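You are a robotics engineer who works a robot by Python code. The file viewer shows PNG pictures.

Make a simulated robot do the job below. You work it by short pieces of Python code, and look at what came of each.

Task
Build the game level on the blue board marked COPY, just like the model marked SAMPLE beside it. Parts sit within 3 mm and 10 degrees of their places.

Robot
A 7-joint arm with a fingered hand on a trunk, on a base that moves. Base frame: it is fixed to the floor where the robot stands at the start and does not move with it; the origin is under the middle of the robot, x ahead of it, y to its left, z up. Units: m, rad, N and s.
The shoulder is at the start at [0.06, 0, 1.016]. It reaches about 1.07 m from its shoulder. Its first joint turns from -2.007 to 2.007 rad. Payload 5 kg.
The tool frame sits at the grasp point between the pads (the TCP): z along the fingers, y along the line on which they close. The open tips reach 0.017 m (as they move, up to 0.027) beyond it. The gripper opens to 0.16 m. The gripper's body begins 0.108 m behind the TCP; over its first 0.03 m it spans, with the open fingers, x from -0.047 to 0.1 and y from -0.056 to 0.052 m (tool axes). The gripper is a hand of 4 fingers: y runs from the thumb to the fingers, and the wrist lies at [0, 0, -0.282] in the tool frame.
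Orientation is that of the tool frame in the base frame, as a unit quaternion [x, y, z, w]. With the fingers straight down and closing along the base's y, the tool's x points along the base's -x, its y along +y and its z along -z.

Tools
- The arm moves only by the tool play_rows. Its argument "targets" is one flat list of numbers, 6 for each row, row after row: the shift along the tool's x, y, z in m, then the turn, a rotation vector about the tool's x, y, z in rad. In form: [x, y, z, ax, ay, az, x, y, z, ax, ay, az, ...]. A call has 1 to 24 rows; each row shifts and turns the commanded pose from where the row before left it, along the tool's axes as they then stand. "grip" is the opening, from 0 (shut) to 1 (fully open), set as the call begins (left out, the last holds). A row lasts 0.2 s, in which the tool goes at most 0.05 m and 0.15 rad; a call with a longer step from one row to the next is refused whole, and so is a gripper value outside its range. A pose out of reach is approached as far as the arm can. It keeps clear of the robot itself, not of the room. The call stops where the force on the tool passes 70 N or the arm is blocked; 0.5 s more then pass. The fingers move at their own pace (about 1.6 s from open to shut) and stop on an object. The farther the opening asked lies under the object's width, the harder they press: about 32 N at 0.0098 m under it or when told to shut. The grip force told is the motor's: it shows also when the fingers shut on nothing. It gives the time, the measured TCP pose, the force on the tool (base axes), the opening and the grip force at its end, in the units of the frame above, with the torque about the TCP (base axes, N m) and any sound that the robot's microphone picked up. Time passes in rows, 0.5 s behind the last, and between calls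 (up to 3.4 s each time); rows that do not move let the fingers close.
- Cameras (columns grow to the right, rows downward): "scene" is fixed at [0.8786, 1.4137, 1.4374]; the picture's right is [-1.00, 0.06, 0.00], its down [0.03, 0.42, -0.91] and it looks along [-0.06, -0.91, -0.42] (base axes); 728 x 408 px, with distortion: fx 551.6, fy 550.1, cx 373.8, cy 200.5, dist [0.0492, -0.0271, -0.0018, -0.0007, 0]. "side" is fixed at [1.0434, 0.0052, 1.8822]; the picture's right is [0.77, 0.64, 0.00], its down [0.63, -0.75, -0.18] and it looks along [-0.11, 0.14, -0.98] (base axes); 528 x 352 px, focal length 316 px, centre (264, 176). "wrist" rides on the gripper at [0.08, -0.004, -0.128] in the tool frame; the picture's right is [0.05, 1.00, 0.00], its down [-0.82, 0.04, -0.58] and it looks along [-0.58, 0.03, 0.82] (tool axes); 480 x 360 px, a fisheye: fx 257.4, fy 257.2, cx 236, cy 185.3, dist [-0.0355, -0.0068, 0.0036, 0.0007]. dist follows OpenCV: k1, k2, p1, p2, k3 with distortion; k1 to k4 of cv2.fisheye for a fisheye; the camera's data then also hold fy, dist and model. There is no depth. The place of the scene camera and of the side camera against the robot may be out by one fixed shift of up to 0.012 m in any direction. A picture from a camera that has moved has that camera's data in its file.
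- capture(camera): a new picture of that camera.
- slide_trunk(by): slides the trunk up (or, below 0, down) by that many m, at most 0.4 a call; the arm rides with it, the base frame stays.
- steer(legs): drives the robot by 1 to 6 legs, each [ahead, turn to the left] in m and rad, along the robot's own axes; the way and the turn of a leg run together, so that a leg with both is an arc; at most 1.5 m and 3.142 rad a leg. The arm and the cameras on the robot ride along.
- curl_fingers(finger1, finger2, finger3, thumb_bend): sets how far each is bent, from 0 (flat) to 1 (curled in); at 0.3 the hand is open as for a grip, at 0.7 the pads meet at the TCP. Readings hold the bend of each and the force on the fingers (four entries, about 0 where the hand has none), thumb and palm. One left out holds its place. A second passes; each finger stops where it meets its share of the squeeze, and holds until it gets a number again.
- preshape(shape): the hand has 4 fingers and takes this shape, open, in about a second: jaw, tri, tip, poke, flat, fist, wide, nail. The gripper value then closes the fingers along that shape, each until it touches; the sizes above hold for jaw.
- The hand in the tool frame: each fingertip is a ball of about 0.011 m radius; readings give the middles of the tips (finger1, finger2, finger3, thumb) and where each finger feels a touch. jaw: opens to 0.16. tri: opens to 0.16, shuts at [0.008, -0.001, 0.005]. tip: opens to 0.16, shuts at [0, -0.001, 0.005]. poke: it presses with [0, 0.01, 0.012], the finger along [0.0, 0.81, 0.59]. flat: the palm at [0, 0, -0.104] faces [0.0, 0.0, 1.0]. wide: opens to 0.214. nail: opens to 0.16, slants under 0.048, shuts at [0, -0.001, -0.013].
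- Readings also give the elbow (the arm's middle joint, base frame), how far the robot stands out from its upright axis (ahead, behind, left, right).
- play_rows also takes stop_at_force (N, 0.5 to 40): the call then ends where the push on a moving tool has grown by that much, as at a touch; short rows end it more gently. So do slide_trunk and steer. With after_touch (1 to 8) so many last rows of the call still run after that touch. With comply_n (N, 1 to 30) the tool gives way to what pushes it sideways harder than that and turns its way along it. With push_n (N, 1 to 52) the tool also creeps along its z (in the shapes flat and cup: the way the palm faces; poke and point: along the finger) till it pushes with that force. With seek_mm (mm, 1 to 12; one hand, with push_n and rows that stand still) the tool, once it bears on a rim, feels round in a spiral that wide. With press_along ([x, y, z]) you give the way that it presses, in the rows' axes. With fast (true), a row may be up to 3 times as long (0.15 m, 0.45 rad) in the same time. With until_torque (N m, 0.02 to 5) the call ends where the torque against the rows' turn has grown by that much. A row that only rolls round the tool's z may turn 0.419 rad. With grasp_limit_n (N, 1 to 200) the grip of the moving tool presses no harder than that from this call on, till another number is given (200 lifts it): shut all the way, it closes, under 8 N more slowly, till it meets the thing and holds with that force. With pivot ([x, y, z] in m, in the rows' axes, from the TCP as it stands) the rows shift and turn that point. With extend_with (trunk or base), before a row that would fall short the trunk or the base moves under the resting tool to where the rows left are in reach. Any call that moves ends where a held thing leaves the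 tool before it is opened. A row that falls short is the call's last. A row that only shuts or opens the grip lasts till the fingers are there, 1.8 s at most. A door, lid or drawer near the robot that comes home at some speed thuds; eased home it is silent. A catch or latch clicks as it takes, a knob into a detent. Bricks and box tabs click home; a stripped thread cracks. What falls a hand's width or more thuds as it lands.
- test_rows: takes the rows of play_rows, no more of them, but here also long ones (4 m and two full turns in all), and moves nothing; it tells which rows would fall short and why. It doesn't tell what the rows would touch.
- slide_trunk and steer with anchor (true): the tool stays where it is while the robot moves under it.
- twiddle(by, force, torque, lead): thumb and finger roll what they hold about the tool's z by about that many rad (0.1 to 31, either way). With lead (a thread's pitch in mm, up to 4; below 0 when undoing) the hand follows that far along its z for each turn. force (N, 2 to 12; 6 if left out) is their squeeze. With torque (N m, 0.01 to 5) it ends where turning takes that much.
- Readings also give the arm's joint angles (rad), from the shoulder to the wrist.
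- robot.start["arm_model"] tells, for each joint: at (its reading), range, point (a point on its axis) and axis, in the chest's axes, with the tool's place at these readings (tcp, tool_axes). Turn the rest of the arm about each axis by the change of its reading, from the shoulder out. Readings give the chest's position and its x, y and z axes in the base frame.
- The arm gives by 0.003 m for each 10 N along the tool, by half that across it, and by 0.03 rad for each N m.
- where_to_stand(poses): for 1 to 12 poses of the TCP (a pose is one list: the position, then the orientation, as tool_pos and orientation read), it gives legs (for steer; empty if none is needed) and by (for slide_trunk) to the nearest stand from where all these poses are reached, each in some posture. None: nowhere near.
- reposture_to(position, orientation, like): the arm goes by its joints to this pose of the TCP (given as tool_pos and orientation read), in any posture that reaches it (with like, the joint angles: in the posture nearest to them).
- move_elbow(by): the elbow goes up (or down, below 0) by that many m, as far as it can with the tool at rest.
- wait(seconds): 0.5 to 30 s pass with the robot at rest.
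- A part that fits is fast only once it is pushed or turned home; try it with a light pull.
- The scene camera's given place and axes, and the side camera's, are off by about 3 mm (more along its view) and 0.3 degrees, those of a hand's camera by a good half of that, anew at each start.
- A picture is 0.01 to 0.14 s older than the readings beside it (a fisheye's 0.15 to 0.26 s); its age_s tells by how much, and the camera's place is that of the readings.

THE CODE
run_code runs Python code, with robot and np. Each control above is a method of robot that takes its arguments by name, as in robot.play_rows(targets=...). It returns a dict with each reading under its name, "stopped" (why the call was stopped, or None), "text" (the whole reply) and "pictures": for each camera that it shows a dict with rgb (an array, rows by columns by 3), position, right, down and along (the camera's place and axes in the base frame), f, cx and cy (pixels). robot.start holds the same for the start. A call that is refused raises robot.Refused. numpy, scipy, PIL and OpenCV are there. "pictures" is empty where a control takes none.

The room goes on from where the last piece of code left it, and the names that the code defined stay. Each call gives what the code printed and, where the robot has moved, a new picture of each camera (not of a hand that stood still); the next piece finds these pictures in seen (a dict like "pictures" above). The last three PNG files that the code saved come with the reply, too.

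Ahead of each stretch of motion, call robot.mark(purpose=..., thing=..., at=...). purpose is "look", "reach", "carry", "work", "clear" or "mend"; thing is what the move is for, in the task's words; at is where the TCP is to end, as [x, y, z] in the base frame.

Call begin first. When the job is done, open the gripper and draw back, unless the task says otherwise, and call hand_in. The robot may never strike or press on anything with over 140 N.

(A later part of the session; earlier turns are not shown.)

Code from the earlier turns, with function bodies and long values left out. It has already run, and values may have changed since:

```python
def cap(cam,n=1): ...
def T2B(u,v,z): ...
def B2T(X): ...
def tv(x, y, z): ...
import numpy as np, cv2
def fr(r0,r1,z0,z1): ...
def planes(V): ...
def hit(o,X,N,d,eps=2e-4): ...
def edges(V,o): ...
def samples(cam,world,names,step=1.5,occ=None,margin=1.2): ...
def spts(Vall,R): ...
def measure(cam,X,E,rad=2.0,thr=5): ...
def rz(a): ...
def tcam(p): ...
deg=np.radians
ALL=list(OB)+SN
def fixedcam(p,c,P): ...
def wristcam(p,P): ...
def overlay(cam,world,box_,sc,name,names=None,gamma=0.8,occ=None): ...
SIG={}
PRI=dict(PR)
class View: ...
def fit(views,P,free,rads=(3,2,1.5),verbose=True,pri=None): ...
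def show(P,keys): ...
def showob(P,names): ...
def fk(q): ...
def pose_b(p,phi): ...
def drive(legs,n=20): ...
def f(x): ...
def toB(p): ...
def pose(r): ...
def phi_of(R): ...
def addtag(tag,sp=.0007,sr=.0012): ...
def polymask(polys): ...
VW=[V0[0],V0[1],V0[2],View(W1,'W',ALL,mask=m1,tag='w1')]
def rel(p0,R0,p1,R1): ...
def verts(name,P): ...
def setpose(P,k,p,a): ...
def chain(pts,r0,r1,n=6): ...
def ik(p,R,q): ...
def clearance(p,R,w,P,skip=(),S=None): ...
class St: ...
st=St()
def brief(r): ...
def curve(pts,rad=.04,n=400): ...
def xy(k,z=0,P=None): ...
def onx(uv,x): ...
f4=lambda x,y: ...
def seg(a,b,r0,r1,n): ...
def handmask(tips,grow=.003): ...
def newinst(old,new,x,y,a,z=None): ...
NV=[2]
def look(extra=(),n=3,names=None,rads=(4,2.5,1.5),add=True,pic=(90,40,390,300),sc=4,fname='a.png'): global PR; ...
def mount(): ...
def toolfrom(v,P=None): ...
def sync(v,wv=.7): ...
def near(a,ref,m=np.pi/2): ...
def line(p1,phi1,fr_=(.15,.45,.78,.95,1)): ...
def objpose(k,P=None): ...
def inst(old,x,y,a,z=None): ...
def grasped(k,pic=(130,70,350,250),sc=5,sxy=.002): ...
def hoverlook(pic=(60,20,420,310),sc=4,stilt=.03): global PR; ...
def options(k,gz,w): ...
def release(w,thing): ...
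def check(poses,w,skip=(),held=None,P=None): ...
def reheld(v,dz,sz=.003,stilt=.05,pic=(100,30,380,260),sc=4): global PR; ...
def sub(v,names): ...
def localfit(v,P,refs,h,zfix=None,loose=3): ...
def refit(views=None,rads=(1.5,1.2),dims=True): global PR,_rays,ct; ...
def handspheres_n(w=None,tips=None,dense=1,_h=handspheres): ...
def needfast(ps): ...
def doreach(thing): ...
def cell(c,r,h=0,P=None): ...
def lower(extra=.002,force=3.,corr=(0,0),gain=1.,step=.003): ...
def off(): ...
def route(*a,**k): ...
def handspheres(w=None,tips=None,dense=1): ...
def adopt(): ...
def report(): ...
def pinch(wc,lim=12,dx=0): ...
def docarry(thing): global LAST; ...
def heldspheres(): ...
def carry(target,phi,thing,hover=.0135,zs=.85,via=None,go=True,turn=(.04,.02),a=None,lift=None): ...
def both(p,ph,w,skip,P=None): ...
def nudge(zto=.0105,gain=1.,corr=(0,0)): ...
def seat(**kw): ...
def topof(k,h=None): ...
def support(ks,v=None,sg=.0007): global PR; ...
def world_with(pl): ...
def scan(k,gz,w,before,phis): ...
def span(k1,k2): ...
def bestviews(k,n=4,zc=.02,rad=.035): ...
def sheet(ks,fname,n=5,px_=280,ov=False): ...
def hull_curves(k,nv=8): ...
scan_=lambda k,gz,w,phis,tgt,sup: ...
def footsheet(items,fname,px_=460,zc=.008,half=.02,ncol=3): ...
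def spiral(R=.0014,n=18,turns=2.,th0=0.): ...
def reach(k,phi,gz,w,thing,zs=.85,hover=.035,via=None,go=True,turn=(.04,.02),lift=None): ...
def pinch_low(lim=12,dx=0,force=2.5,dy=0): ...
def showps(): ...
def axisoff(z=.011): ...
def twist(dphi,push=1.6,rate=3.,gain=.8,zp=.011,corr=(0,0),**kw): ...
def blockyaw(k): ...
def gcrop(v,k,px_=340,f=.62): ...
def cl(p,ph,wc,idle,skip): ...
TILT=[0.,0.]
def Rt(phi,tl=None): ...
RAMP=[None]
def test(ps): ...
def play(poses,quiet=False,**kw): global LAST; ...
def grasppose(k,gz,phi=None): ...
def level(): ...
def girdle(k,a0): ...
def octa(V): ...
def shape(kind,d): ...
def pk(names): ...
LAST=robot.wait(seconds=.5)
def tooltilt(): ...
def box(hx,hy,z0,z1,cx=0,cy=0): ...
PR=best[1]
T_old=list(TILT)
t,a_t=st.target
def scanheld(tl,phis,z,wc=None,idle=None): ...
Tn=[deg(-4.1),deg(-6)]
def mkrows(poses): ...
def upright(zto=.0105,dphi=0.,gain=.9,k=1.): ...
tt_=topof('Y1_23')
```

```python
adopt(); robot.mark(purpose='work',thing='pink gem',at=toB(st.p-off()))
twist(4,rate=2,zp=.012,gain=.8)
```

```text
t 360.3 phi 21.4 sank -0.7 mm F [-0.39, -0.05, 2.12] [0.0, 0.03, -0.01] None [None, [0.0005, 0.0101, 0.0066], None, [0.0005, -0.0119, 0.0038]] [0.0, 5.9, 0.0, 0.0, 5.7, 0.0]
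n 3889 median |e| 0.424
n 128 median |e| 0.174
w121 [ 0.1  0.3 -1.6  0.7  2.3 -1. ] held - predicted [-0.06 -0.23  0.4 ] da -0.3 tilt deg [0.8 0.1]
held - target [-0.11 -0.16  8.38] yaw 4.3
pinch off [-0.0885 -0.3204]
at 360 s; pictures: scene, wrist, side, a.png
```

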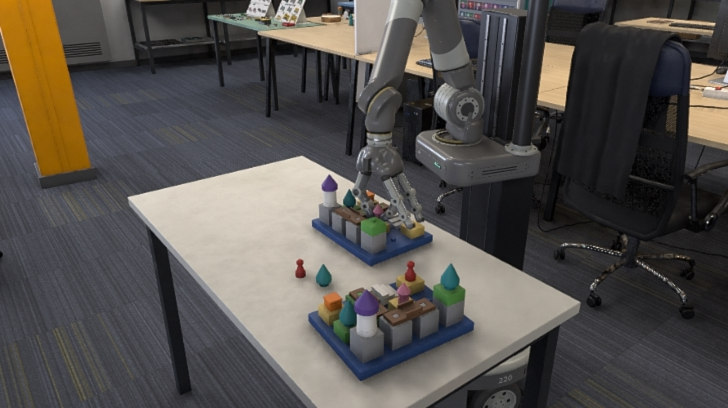

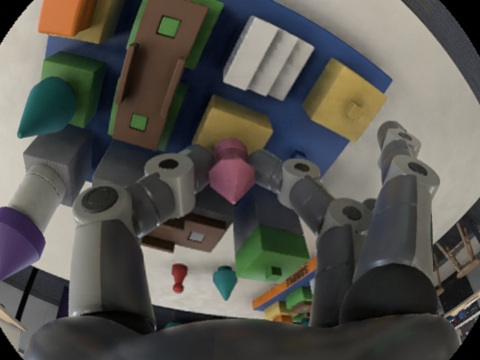

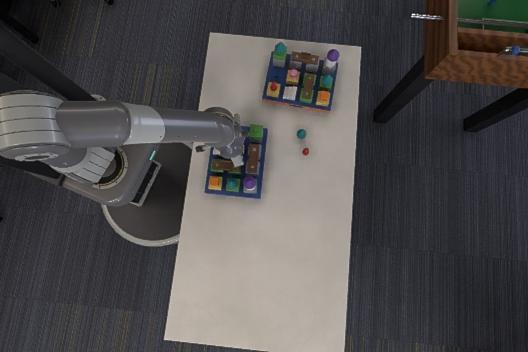

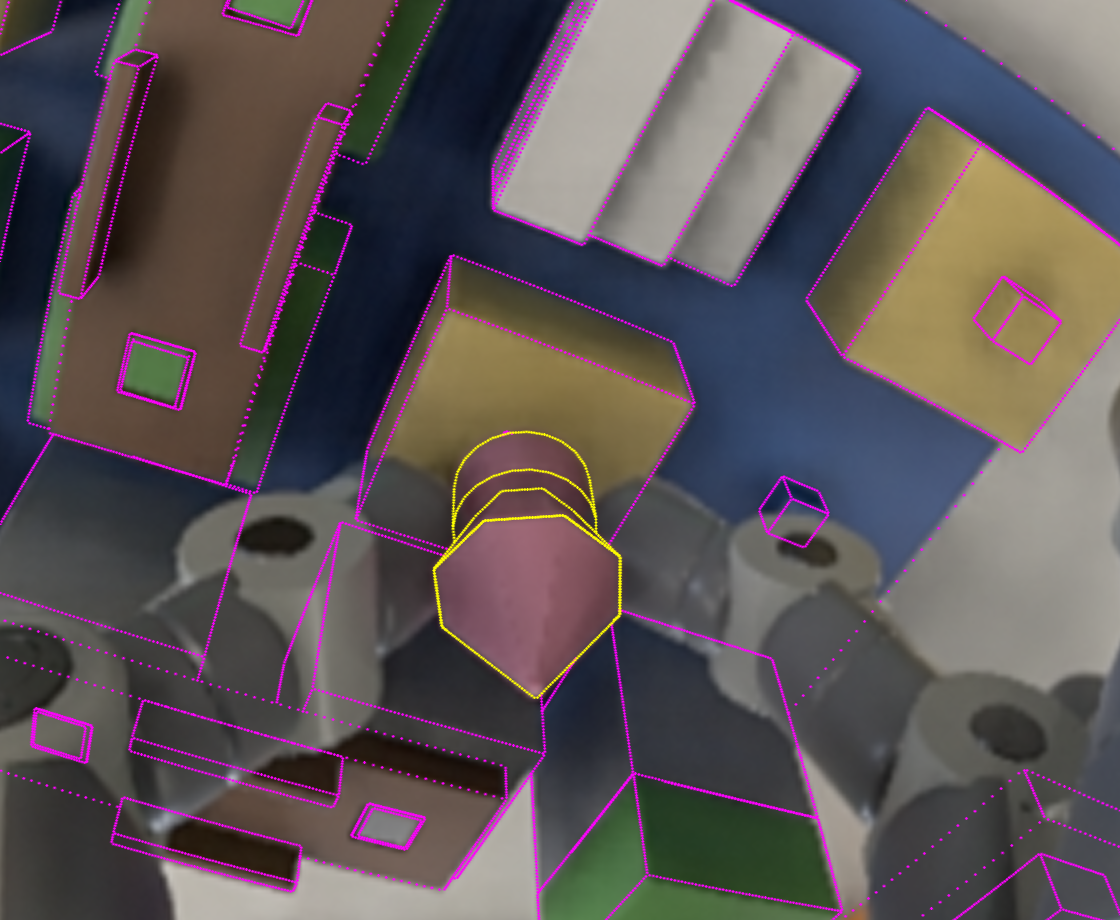

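```python
T_old=list(TILT); t=st.target[0]; print(st.int*1000,np.degrees(st.da))
print('held'); scanheld(T_old,[-6,-3,0,3,25,30,35,40],.008)
print('held seat'); scanheld(T_old,[25,30,35,40],0.)
for idle in((.1,.003),(.124,-.012)):
    print('ajar',idle); scanheld(T_old,[-6,-3,0,3,25,30,35],.008,wc=.026,idle=idle)
    print('open seat'); scanheld(T_old,[20,25,30,35,40],0.,wc=.034,idle=idle)
```

```text
[ 1.9486 -1.2963 17.7809] 27.91560795638819
held
  phi -6 z 8: -1.0 G4_62 | -1.0 G4_62
  phi -3 z 8: 1.9 G4_62 | 1.9 G4_62
  phi 0 z 8: 5.4 G4_62 | 5.4 G4_62
  phi 3 z 8: 9.4 G4_62 | 6.1 Y1_23
  phi 25 z 8: 11.6 Y3_28 | 5.9 Y1_23
  phi 30 z 8: 11.0 Y3_28 | 5.7 Y1_23
  phi 35 z 8: 8.8 br1_67 | 5.7 Y1_23
  phi 40 z 8: 5.9 br1_67 | 5.6 Y1_23
held seat
  phi 25 z 0: 5.6 Y3_28 | -1.1 Y1_23
  phi 30 z 0: 4.8 Y3_28 | -1.0 Y1_23
  phi 35 z 0: 6.3 br1_67 | -1.5 Y1_23
  phi 40 z 0: 3.1 br1_67 | -2.4 Y1_23
ajar (0.1, 0.003)
  phi -6 z 8: -5.5 G4_62 | -5.5 G4_62
  phi -3 z 8: -1.8 G4_62 | -1.8 G4_62
  phi 0 z 8: 2.0 G4_62 | 2.0 G4_62
  phi 3 z 8: 6.2 G4_62 | 6.2 G4_62
  phi 25 z 8: 10.9 Y3_28 | 5.7 Y1_23
  phi 30 z 8: 10.4 Y3_28 | 5.7 Y1_23
  phi 35 z 8: 7.5 br1_67 | 5.2 Y1_23
open seat
  phi 20 z 0: 6.6 br2_71 | 2.4 Y1_23
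  phi 25 z 0: 4.8 Y3_28 | 1.6 Y1_23
  phi 30 z 0: 4.1 Y3_28 | -0.0 Y1_23
  phi 35 z 0: 4.0 S2_48 | 0.4 Y1_23
  phi 40 z 0: 0.6 br1_67 | 0.6 Y1_23
ajar (0.124, -0.012)
  phi -6 z 8: 9.6 br2_71 | 6.4 Y1_23
  phi -3 z 8: 10.2 br2_71 | 6.6 Y1_23
  phi 0 z 8: 11.0 br2_71 | 6.7 Y1_23
  phi 3 z 8: 11.6 G2_33 | 6.9 Y1_23
  phi 25 z 8: 12.6 G2_33 | 5.7 Y1_23
  phi 30 z 8: 10.8 br1_67 | 5.7 Y1_23
  phi 35 z 8: 7.5 br1_67 | 5.2 Y1_23
open seat
  phi 20 z 0: 6.6 br2_71 | 2.4 Y1_23
  phi 25 z 0: 7.4 br2_71 | 1.6 Y1_23
  phi 30 z 0: 6.6 S2_48 | -0.0 Y1_23
  phi 35 z 0: 4.0 S2_48 | 0.4 Y1_23
  phi 40 z 0: 0.6 br1_67 | 0.6 Y1_23
at 360 s; pictures: none, as the robot has not moved
```

```python
twist(9,rate=3,zp=.010,gain=.6,push=1.3); blockyaw('Y1_23');
```

```text
t 361.7 phi 30.5 sank 0.2 mm F [0.3, -0.3, 1.6] [0.0, 0.0, 0.0] None [None, [0.0001, 0.01, 0.0064], None, [0.0005, -0.0117, 0.0057]] [0.0, 5.7, 0.0, 0.1, 5.7, 0.1]
n 3667 median |e| 0.399
n 126 median |e| 0.166
w122 [ 1.7 -1.  -0.7 -0.3  1.4  0.2] held - predicted [ 0.21 -0.14  0.1 ] da 0.3 tilt deg [ 0.5 -0.7]
held - target [-0.2  -0.19  8.64] yaw 13.7
pinch off [-0.3185 -0.2771]
Y1_23 [0.14 0.16 0.  ] yaw 0.2
at 362 s; pictures: scene, wrist, side, a.png
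```

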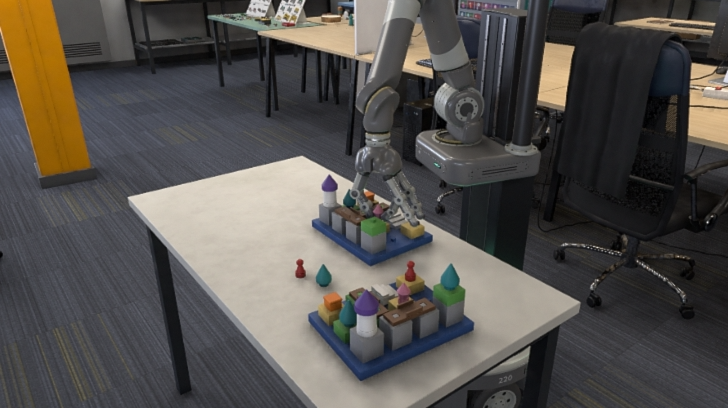

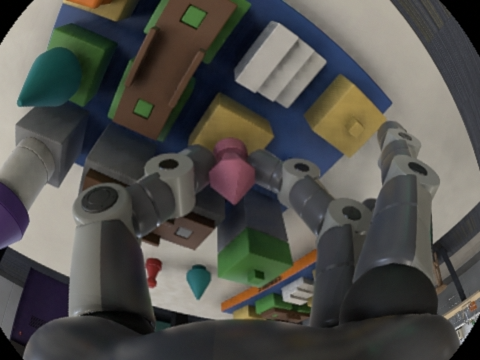

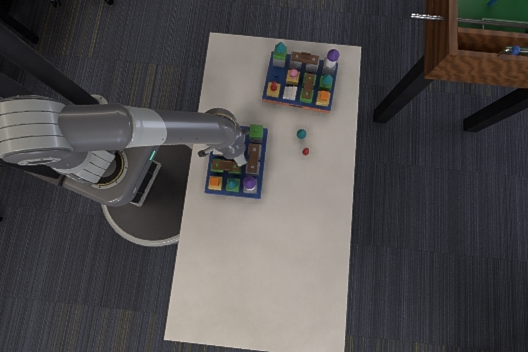

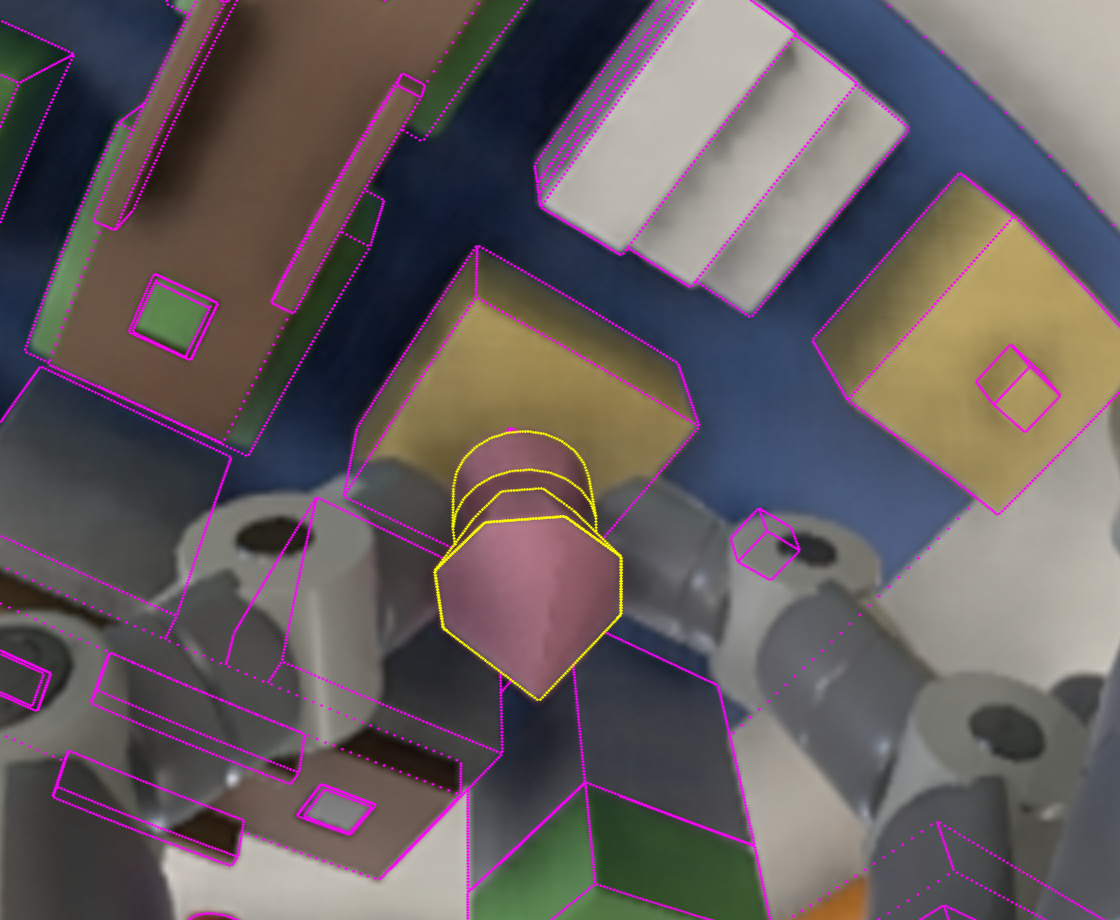

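```python
def standlook(pic=(160,80,310,220),sc=6):
    """gem stands by itself: fit it near its last pose in the table frame"""
    global PR
    h=st.held; Wp=cap('wrist',4); NV[0]+=1; tag='w%d'%NV[0]; tg=addtag(tag); mk=handmask(LAST['fingertips'])
    v=View(Wp,'W',[k for k in ALL if k!=h],ALL,mask=mk,tag=tag); v.est=(st.p.copy(),st.phi); v.meas=pose(LAST)
    PR=fit([v],PR,tg,rads=(4,2.5,1.5))
    for e,sg in zip(('.x','.y','.z','.a','.rx','.ry'),(.002,.002,.001,.1,.06,.06)): PRI[h+e]=PR[h+e]; SIG[h+e]=sg
    PR=fit([View(Wp,'W',[h],ALL,mask=mk,tag=tag)],PR,pk([h])+[h+e for e in('.z','.rx','.ry')],rads=(4,3,2,1.5)); VW.append(v); sync(v,.5); st.v=v; adopt()
    print('held - target',(off()*1000).round(2),'a %.1f'%np.degrees(PR[h+'.a']),'tilt',np.degrees([PR[h+'.rx'],PR[h+'.ry']]).round(1),'int',st.int*1000)
    overlay(v.cam(PR),{k:verts(k,PR) for k in ALL},pic,sc,'a.png')
int_held=st.int.copy(); print(int_held*1000)
r=play([(st.p,st.phi)],w=.027); standlook()
```

```text
[ 2.1605 -1.4048 17.6475]
t 363.0 stop None | p [-0.0342  0.0026  0.8227] phi 30.46 tilt [ 0.0031 -0.0042] | est [-0.0339  0.0022  0.8226] 30.48 | F [ 0.3062  0.2761 -0.3   ] w 0.0273 gf 0.1 [0.0, 0.0, 0.0, 0.0, 0.0, 0.0]
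   tips [-0.0004, 0.0226, 0.0071] [-0.0003, -0.0254, 0.0037] q [0.14, 0.264, 0.744, 2.278, -0.353, 0.677, -1.852] trunk -0.625
    ['mean force: [0.05, -0.15, 0.38]', "joints allow a turn about the tool's z of: [5.236, -1.745]"]
n 3750 median |e| 0.403
n 195 median |e| 0.153
held - target [-0.13 -0.27  8.99] a 59.4 tilt [ 0.9 -0.7] int [ 2.227  -1.5108 17.1134]
at 363 s; pictures: scene, wrist, side, a.png
```

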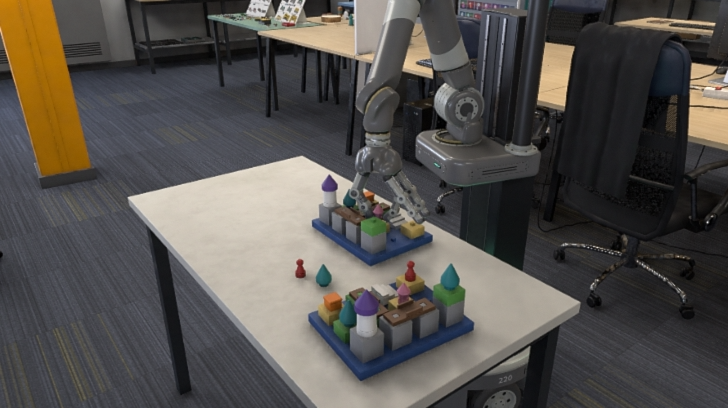

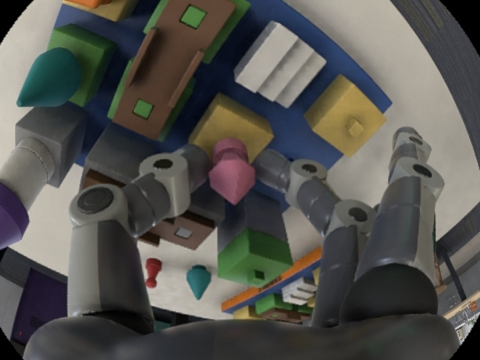

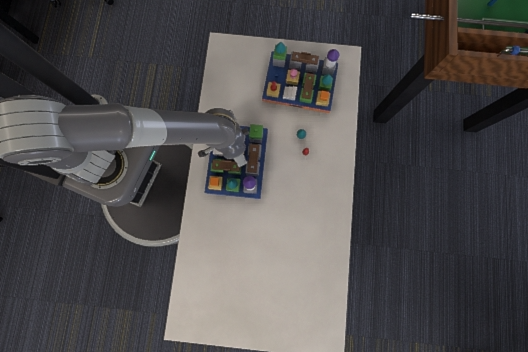

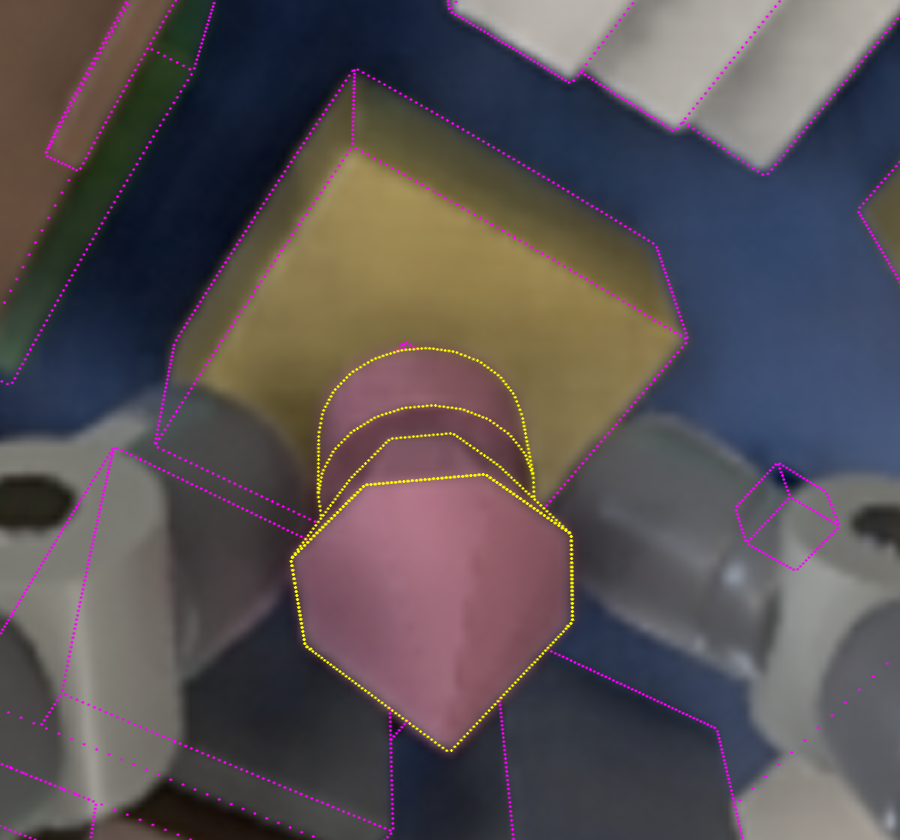

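```python
print(LAST['fingertips'])
p_,R_=objpose(st.held); e_=p_+R_@[0,0,.016]-toolfrom(st.v)[0]; e_[2]=0; dphi=deg(3.5)-st.phi
ps=[(st.p+e_-rz(dphi*f)@e_,st.phi+dphi*f) for f in (.1,.28,.5,.72,.9,1)]
Sx=handspheres(tips=[tuple(x) for x in LAST['fingertips']])
print([(round(clearance(q,Rt(ph),.027,PR,(st.held,),S=Sx)[0]*1000,1),clearance(q,Rt(ph),.027,PR,(st.held,),S=Sx)[1]) for q,ph in ps])
r=play(ps); standlook()
```

```text
[[0.0301, 0.1156, -0.0065], [-0.0004, 0.0226, 0.0071], [-0.0291, 0.1164, -0.0081], [-0.0003, -0.0254, 0.0037]]
[(np.float64(6.5), 'Y1_23'), (np.float64(6.7), 'Y1_23'), (np.float64(6.9), 'Y1_23'), (np.float64(7.4), 'Y1_23'), (np.float64(7.5), 'Y1_23'), (np.float64(7.5), 'Y1_23')]
t 364.6 stop None | p [-0.034   0.0028  0.8228] phi 3.35 tilt [-0.0013 -0.0031] | est [-0.0336  0.0022  0.8223] 3.50 | F [ 0.0844  0.3048 -0.1   ] w 0.0265 gf 0.0 [0.0, 0.0, 0.0, 0.0, 0.1, 0.1]
   tips [0.0, 0.0236, 0.0063] [-0.0003, -0.0254, 0.0037] q [0.002, 0.223, 0.621, 2.299, -0.356, 0.641, -1.333] trunk -0.625
    ["joints allow a turn about the tool's z of: [4.712, -2.269]"]
n 3641 median |e| 0.437
n 208 median |e| 0.129
held - target [-0.34 -0.08  8.03] a 57.1 tilt [ 0.1 -1.4] int [ 1.8041 -1.2445 17.6819]
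at 365 s; pictures: scene, wrist, side, a.png
```

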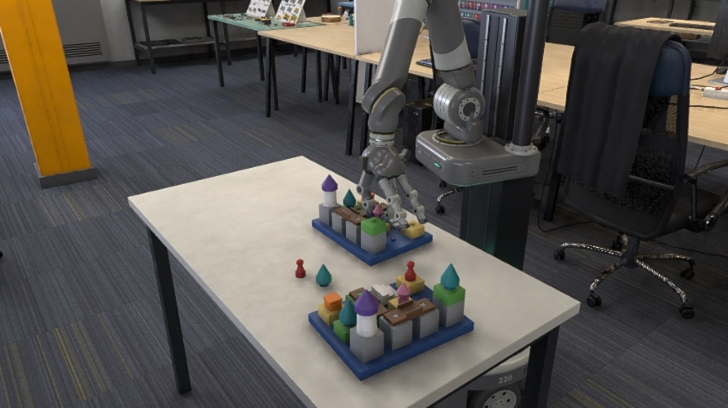

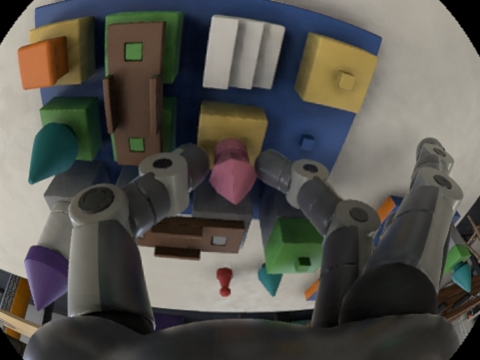

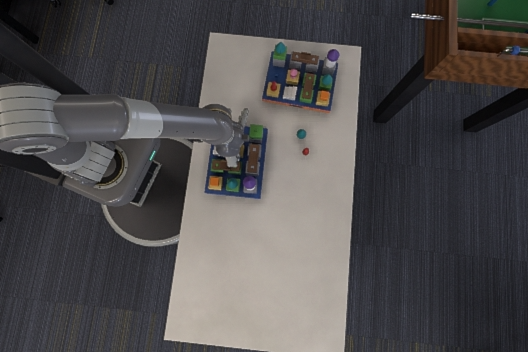

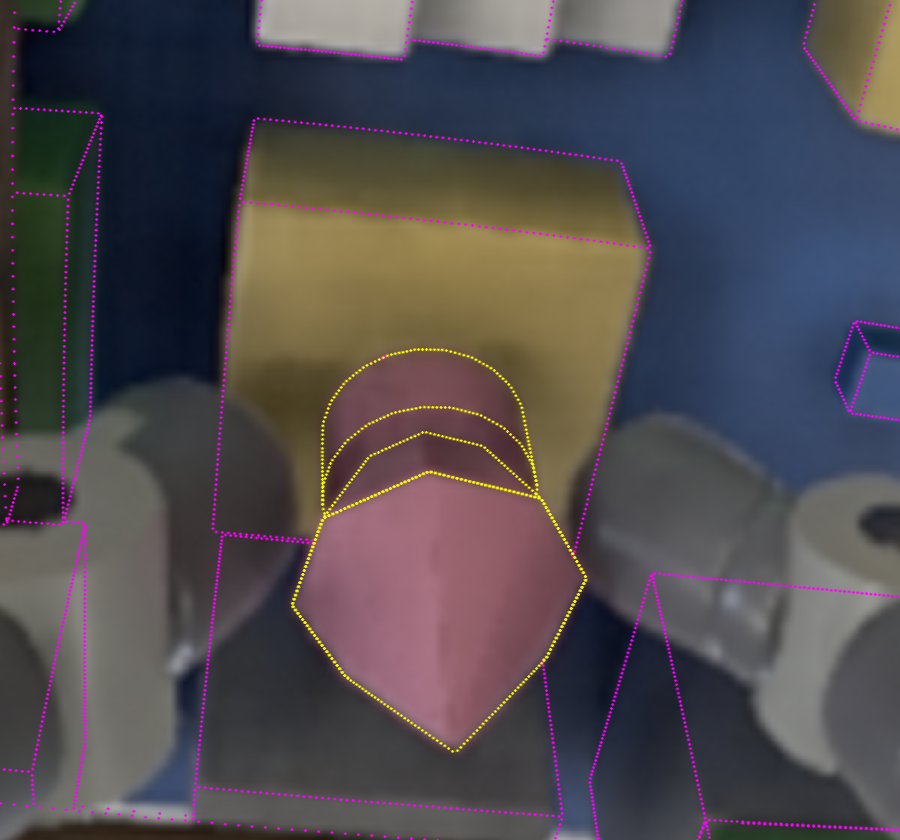

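```python
r=play([(st.p,st.phi)],w=0,grasp_limit_n=7.5); print(r['fingertips']); standlook()
```

```text
t 365.9 stop None | p [-0.0339  0.0028  0.8229] phi 3.45 tilt [-0.0018 -0.0051] | est [-0.0335  0.002   0.8219] 4.59 | F [-0.166   0.1116 -0.6   ] w 0.0178 gf 7.0 [0.0, 6.9, 0.0, 0.0, 6.7, 0.1]
   tips [0.0001, 0.0188, 0.006] [0.0002, -0.0209, 0.004] q [0.002, 0.223, 0.623, 2.299, -0.356, 0.641, -1.335] trunk -0.625
    ['mean force: [0.06, 0.03, 0.18]', 'touch: [-, [-0.0005, 0.0094, 0.006], -, [-0.0009, -0.0111, 0.0064]]', "joints allow a turn about the tool's z of: [4.712, -2.269]"]
[[0.03, 0.1104, -0.0034], [0.0001, 0.0188, 0.006], [-0.0305, 0.1105, -0.0042], [0.0002, -0.0209, 0.004]]
n 3732 median |e| 0.422
n 131 median |e| 0.13
held - target [-0.71 -0.31  8.54] a 59.1 tilt [0.3 0.2] int [ 2.2583 -0.8533 17.466 ]
at 366 s; pictures: scene, wrist, side, a.png
```

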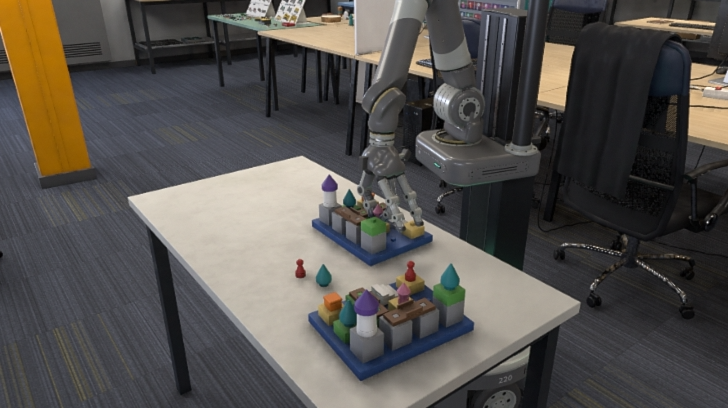

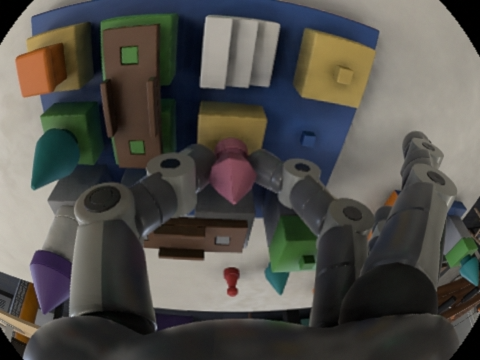

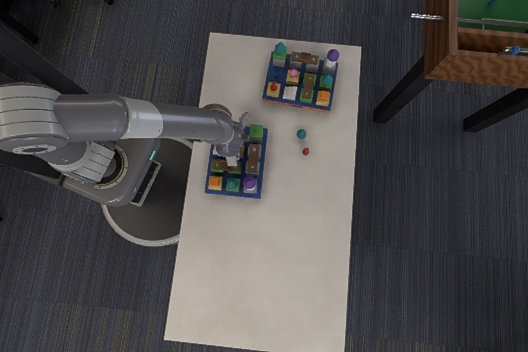

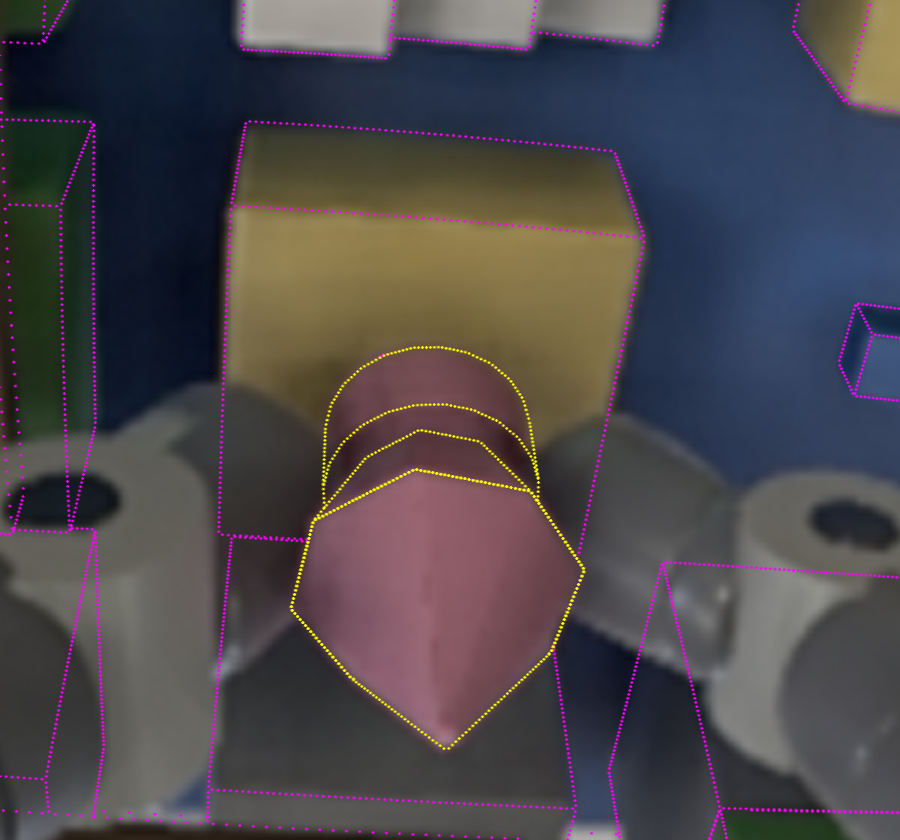

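```python
st.phi=phi_of(pose(LAST)[1]); st.R=Rt(st.phi); adopt()
twist(28,rate=3.5,zp=.008,gain=.7,push=1.3); blockyaw('Y1_23');
```

```text
t 368.3 phi 31.5 sank 2.9 mm F [0.01, -0.02, 0.21] [-0.03, -0.01, 0.01] None [None, [0.0001, 0.0116, 0.0057], None, [-0.0007, -0.0108, 0.0058]] [0.1, 7.2, 0.1, 0.0, 6.8, 0.0]
n 3610 median |e| 0.394
n 135 median |e| 0.118
w126 [ 0.3 -0.1  0.3 -0.4 -0.8  1.2] held - predicted [-0.17 -0.2   0.01] da 0.1 tilt deg [ 0.6 -0.4]
held - target [ 0.1 -0.2  7.3] yaw 42.2
pinch off [ 0.0413 -0.2796]
Y1_23 [0.3  0.08 0.  ] yaw -0.3
at 368 s; pictures: scene, wrist, side, a.png
```

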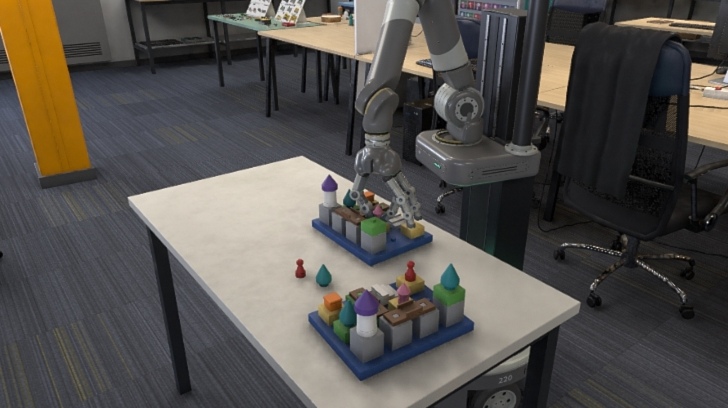

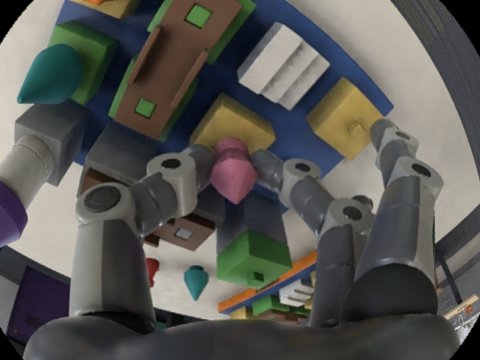

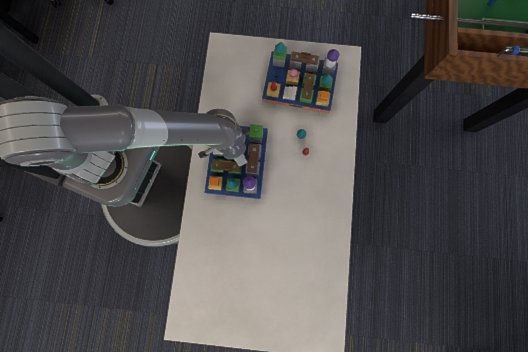

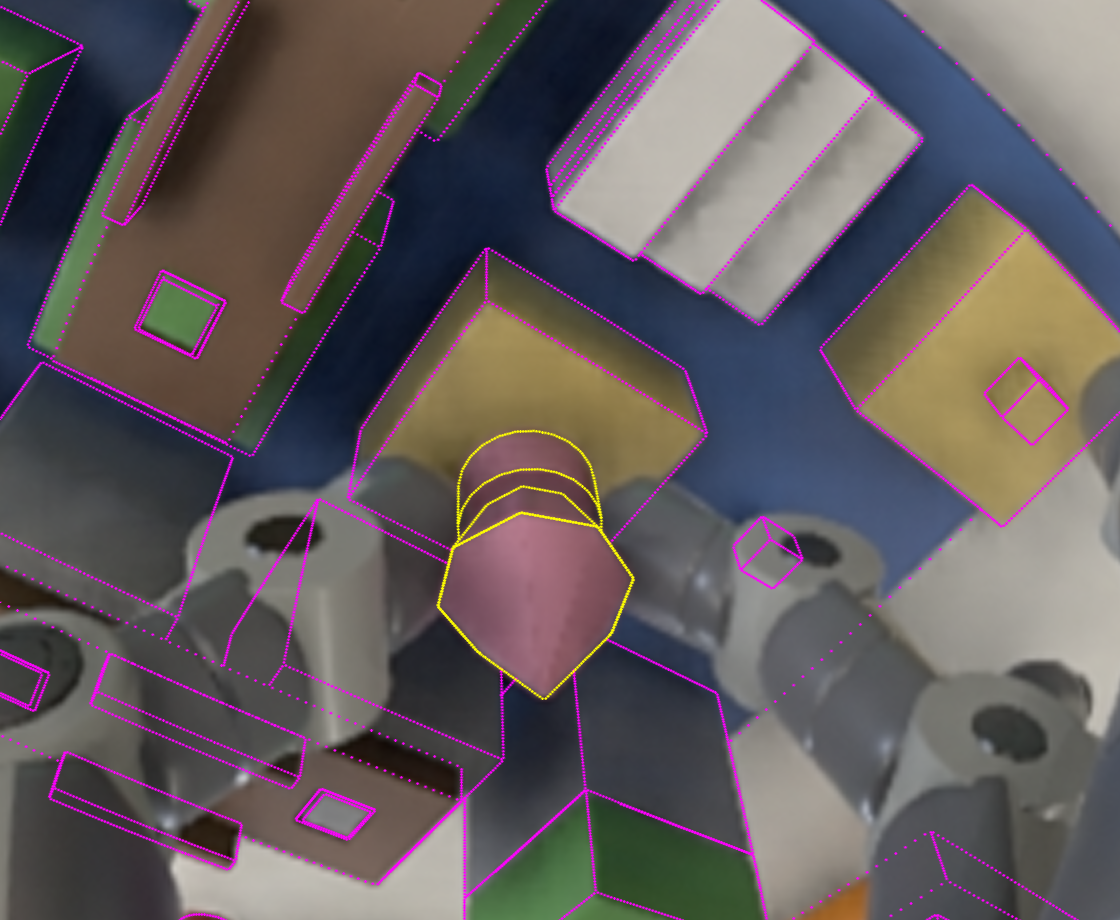

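```python
print(LAST['fingertips']); st.target=(st.target[0],deg(90)); d_=-off(); print(d_*1000)
robot.mark(purpose='carry',thing='pink gem',at=toB(st.p+d_))
ps=[(st.p+[0,0,d_[2]*f],st.phi+deg(1.5)*min(1,2*f)) for f in(.3,.6,.88)]
r=play(ps,stop_at_force=2.5); st.v=hoverlook(pic=(100,30,380,260))
```

```text
[[0.0298, 0.0945, 0.0043], [0.0001, 0.0188, 0.006], [-0.03, 0.0962, 0.0044], [0.0002, -0.0209, 0.004]]
[-0.1017  0.198  -7.2993]
t 369.6 stop stopped in row 3: the force on the tool changed by as much as was asked; the commanded pose now lies on the row's line, as far along as the tool got | p [-0.0328  0.0048  0.8158] phi 32.93 tilt [ 0.0036 -0.0074] | est [-0.0328  0.0048  0.8158] 32.93 | F [0.0028 0.7211 1.2   ] w 0.0181 gf 7.6 [0.0, 7.7, 0.0, 0.1, 8.2, 0.1]
   tips [0.0001, 0.0188, 0.006] [0.0002, -0.0209, 0.004] q [0.138, 0.283, 0.74, 2.276, -0.372, 0.668, -1.874] trunk -0.625
    ['touch: [-, [0.0006, 0.0105, 0.0061], -, [0.0008, -0.012, 0.0069]]', "joints allow a turn about the tool's z of: [6.283, -1.571]", "stopped in row 3: the force on the tool changed by as much as was asked; the commanded pose now lies on the row's line, as far along as the tool got"]
n 3565 median |e| 0.417
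n 131 median |e| 0.103
w127 [ 1.2 -0.5  0.2 -1.6 -1.2 -1.1] held - predicted [-0.04 -0.08 -0.03] da -0.1 tilt deg [ 0.5 -0.8]
held - target [ 0.01 -0.28  2.55] yaw -1.6
at 370 s; pictures: scene, wrist, side, a.png
```

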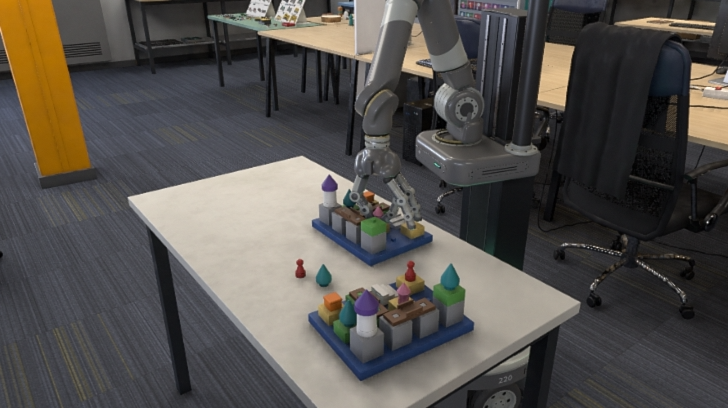

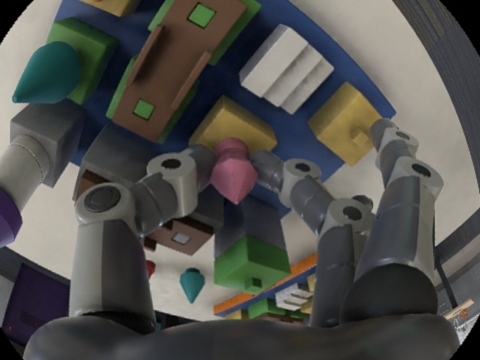

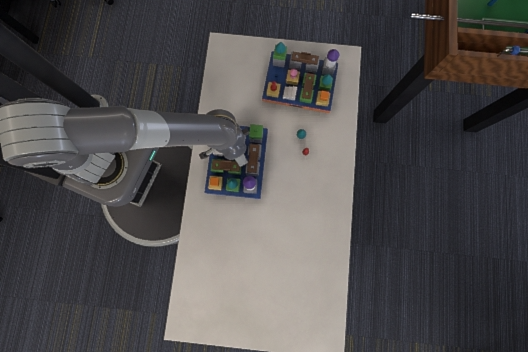

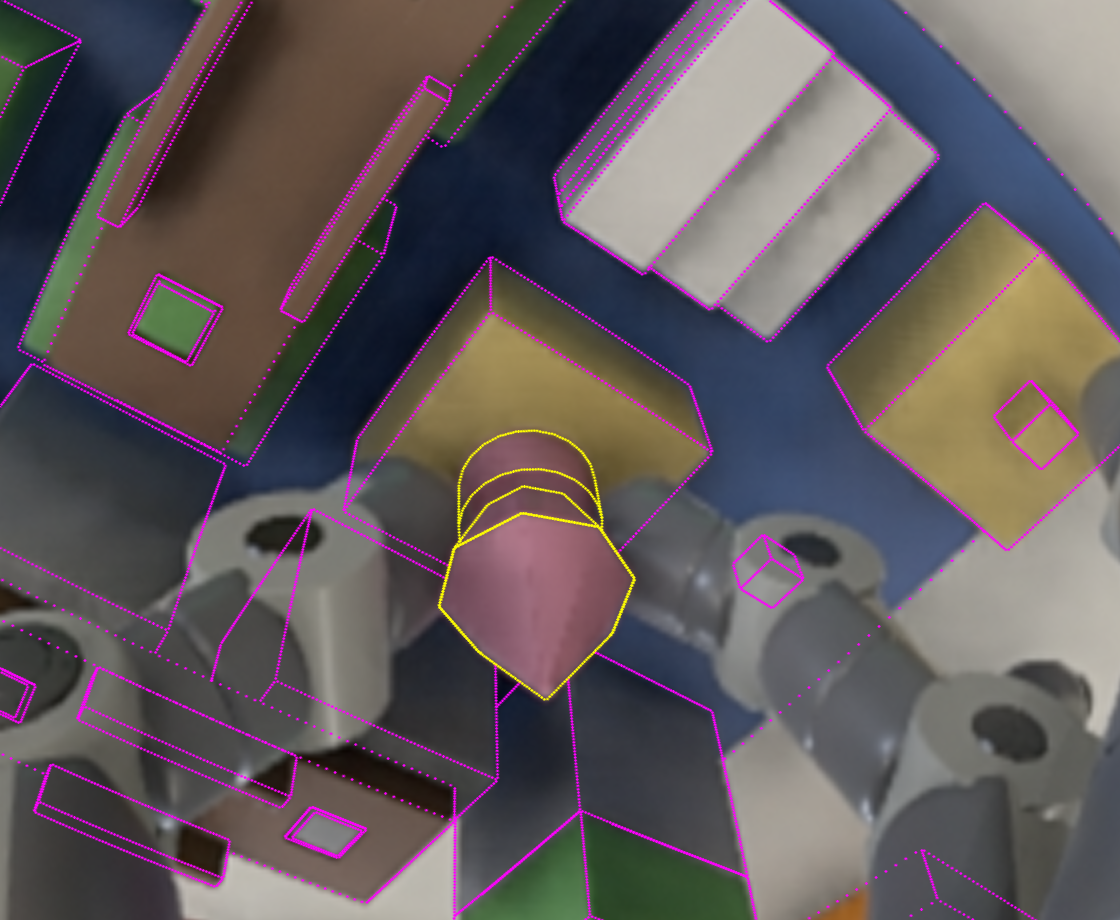

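```python
h=st.held; release(.036,'pink gem'); kg=st.last; print(kg)
st.held=kg; PR[kg+'.rx']=PR[kg+'.ry']=0.; standlook(); st.held=None; print(LAST['fingertips'])
```

```text
t 371.0 stop None | p [-0.033   0.0047  0.8156] phi 32.78 tilt [ 0.0034 -0.0053] | est [-0.0328  0.0036  0.8159] 32.90 | F [-0.558  -0.8299 -0.3   ] w 0.0366 gf 0.0 [0.0, 0.0, 0.0, 0.0, 0.0, 0.0]
   tips [-0.0001, 0.0288, 0.0058] [0.0008, -0.0312, 0.0043] q [0.14, 0.284, 0.74, 2.276, -0.372, 0.667, -1.876] trunk -0.625
    ['mean force: [0.24, -0.1, 0.28]', "joints allow a turn about the tool's z of: [6.283, -1.571]"]
idle [0.0299, 0.1228, -0.0136]
pink_117
n 3787 median |e| 0.399
n 252 median |e| 0.165
held - target [-0.07 -0.51  0.92] a 89.5 tilt [-0.2  0. ] int [ 2.6822 -0.6015 18.9082]
[[0.0299, 0.1228, -0.0136], [-0.0001, 0.0288, 0.0058], [-0.0298, 0.1226, -0.0145], [0.0008, -0.0312, 0.0043]]
at 371 s; pictures: scene, wrist, side, a.png
```

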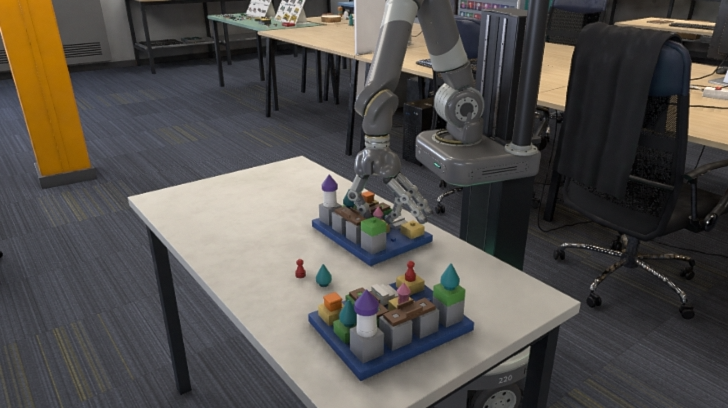

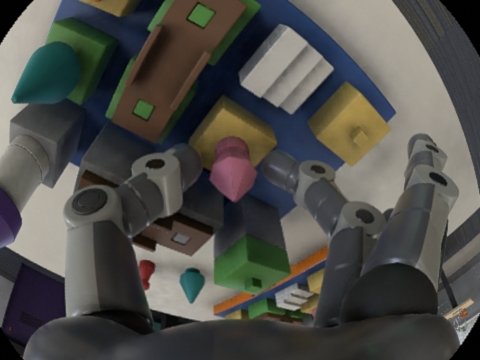

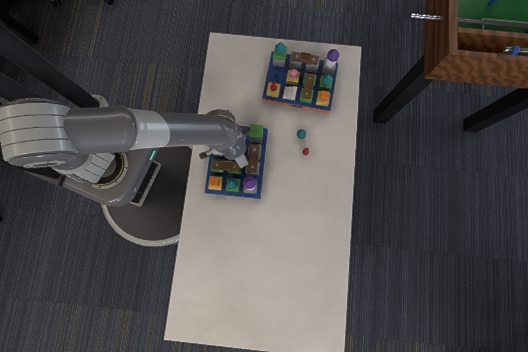

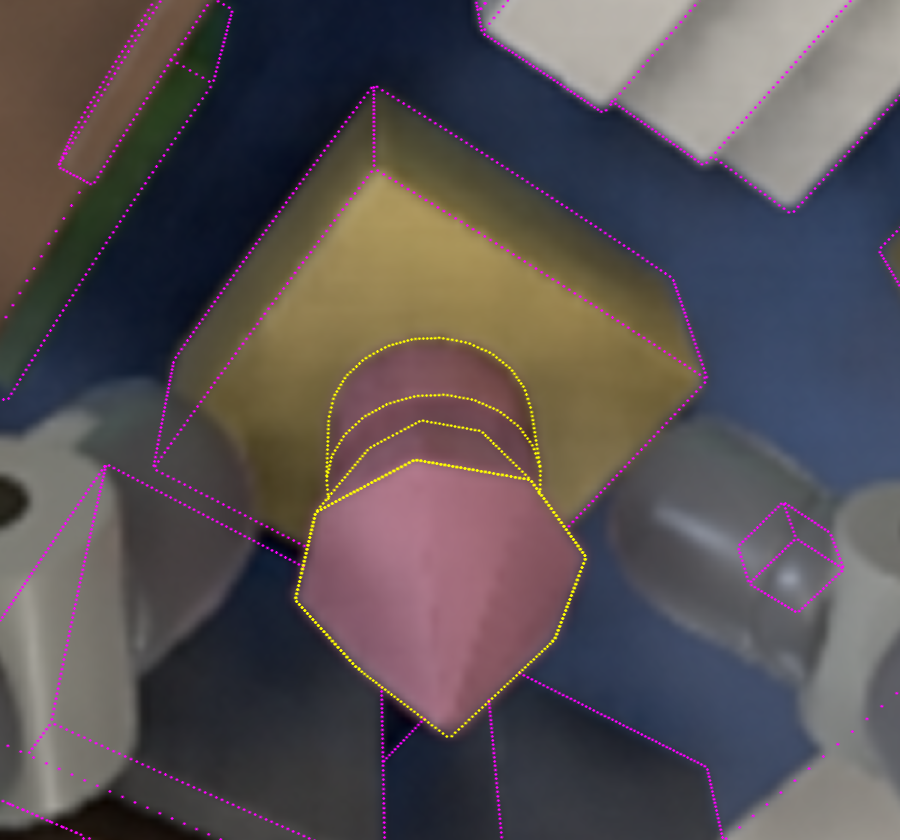

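```python
print(ALL)
T_old=list(TILT); TILT[:]=[0.,0.]
for ph in(-50,-60,-70,-80,-90,-100): print(both(grasppose('tree1',.0155,deg(ph))[0],deg(ph),.049,('tree1','table')))
tg_=topof('G4_62'); print(tg_)
for ph in range(-180,61,20): print(both(tg_+[0,0,.0155+.005],deg(ph),.049,('tree1','G4_62')))
TILT[:]=T_old
```

```text
['table', 'copy', 'sample', 'Y1_23', 'Y2_14', 'Y3_28', 'G1b_4', 'G2_33', 'G3_39', 'G4_62', 'S1_44', 'S2_48', 'S3_52', 'S4_57', 'tree1', 'tree2_88', 'pink_117', 'red', 'roof_106', 'tower_93', 'chest_76', 'stairs_19', 'br1_67', 'br2_71', 's_Y00', 's_st10', 's_G20', 's_Y30', 's_Y11', 's_G21', 's_G31', 's_S02', 's_S12', 's_S22', 's_S32', 's_red00', 's_chest30', 's_pink11', 's_tree31', 's_br20.5', 's_br1.52', 's_G02', 's_tree02', 's_tower32', 's_roof32']
  -50: 1 s_Y30 / 5 sample
  -60: 6 sample / 15 sample
  -70: 20 sample / 27 sample
  -80: 40 sample / 41 sample
  -90: 42 red / 40 red
 -100: 35 red / 34 red
[-0.0944  0.0643  0.8428]
 -180: 18 br1_67 / 16 br1_67
 -160: 18 br1_67 / 13 br1_67
 -140: 21 br1_67 / 21 br1_67
 -120: 26 S4_57 / 25 S4_57
 -100: 28 S4_57 / 25 S4_57
  -80: 28 S4_57 / 25 S4_57
  -60: 26 S4_57 / 25 S4_57
  -40: 20 br1_67 / 23 br1_67
  -20: 17 br1_67 / 21 br1_67
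    0: 17 br1_67 / 21 br1_67
   20: 18 br1_67 / 21 br1_67
   40: 20 br1_67 / 23 br1_67
   60: 26 S4_57 / 25 S4_57
at 371 s; pictures: none, as the robot has not moved
```

```python
T_old=list(TILT); TILT[:]=[0.,0.]
reach('tree1',-80,.0155,.049,'tree',zs=.885,hover=.03,lift=.91,turn=(.065,.02),go=False)
print(np.array([[*q,np.degrees(ph)] for q,ph in st.ps]).round(3))
TILT[:]=T_old; check(st.ps[:6],.0366)
```

```text
22 rows; clear mm: 4:br1_67 9:br1_67 17 30 47 36 33 32 38 45 47 49 56 66 65 59 44 27 20 16 16 16
phi -80.0
[[ -0.033   0.003   0.826  32.879]
 [ -0.033   0.003   0.844  32.879]
 [ -0.033   0.003   0.87   32.879]
 [ -0.037   0.014   0.9    30.327]
 [ -0.046   0.035   0.906  22.163]
 [ -0.053   0.053   0.904  13.999]
 [ -0.06    0.07    0.903   5.834]
 [ -0.068   0.088   0.901  -2.33 ]
 [ -0.075   0.105   0.899 -10.494]
 [ -0.082   0.122   0.897 -18.658]
 [ -0.089   0.14    0.895 -26.823]
 [ -0.096   0.157   0.893 -34.987]
 [ -0.103   0.175   0.891 -43.151]
 [ -0.11    0.192   0.889 -51.316]
 [ -0.117   0.209   0.884 -59.48 ]
 [ -0.123   0.222   0.872 -67.644]
 [ -0.125   0.228   0.851 -75.805]
 [ -0.125   0.228   0.826 -79.862]
 [ -0.125   0.228   0.81  -80.   ]
 [ -0.125   0.228   0.8   -80.   ]
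 [ -0.125   0.228   0.8   -80.   ]
 [ -0.125   0.228   0.8   -80.   ]]
6 rows; clear mm: 3:pink_117 4:pink_117 15 30 47 38
at 371 s; pictures: none, as the robot has not moved
```

```python
RAMP[0]=list(TILT); TILT[:]=[0.,0.]; st.w=LAST['grip_width']; st.worst=.003
doreach('tree'); st.w=.049
```

```text
t 375.7 stop None | p [-0.1262  0.2293  0.7996] phi -80.07 tilt [ 0.0005 -0.0044] | est [-0.1254  0.2283  0.8002] -80.00 | F [ 0.1102 -0.1946 -1.    ] w 0.0371 gf 0.1 [0.0, 0.0, 0.0, 0.0, 0.0, 0.1]
   tips [-0.0001, 0.0288, 0.0058] [0.0008, -0.0312, 0.0043] q [-0.449, 0.815, 0.295, 1.337, -0.585, 1.206, -0.016] trunk -0.625
    ['mean force: [-0.26, -0.52, 0.09]', "joints allow a turn about the tool's z of: [4.538, -3.142]"]
n 1469 median |e| 0.342
w129 [ 0.5 -0.1  0.1  0.1 -1.7 -1.1]
shift [0.0816 0.4373] 0.0
at 376 s; pictures: scene, wrist, side, a.png
```

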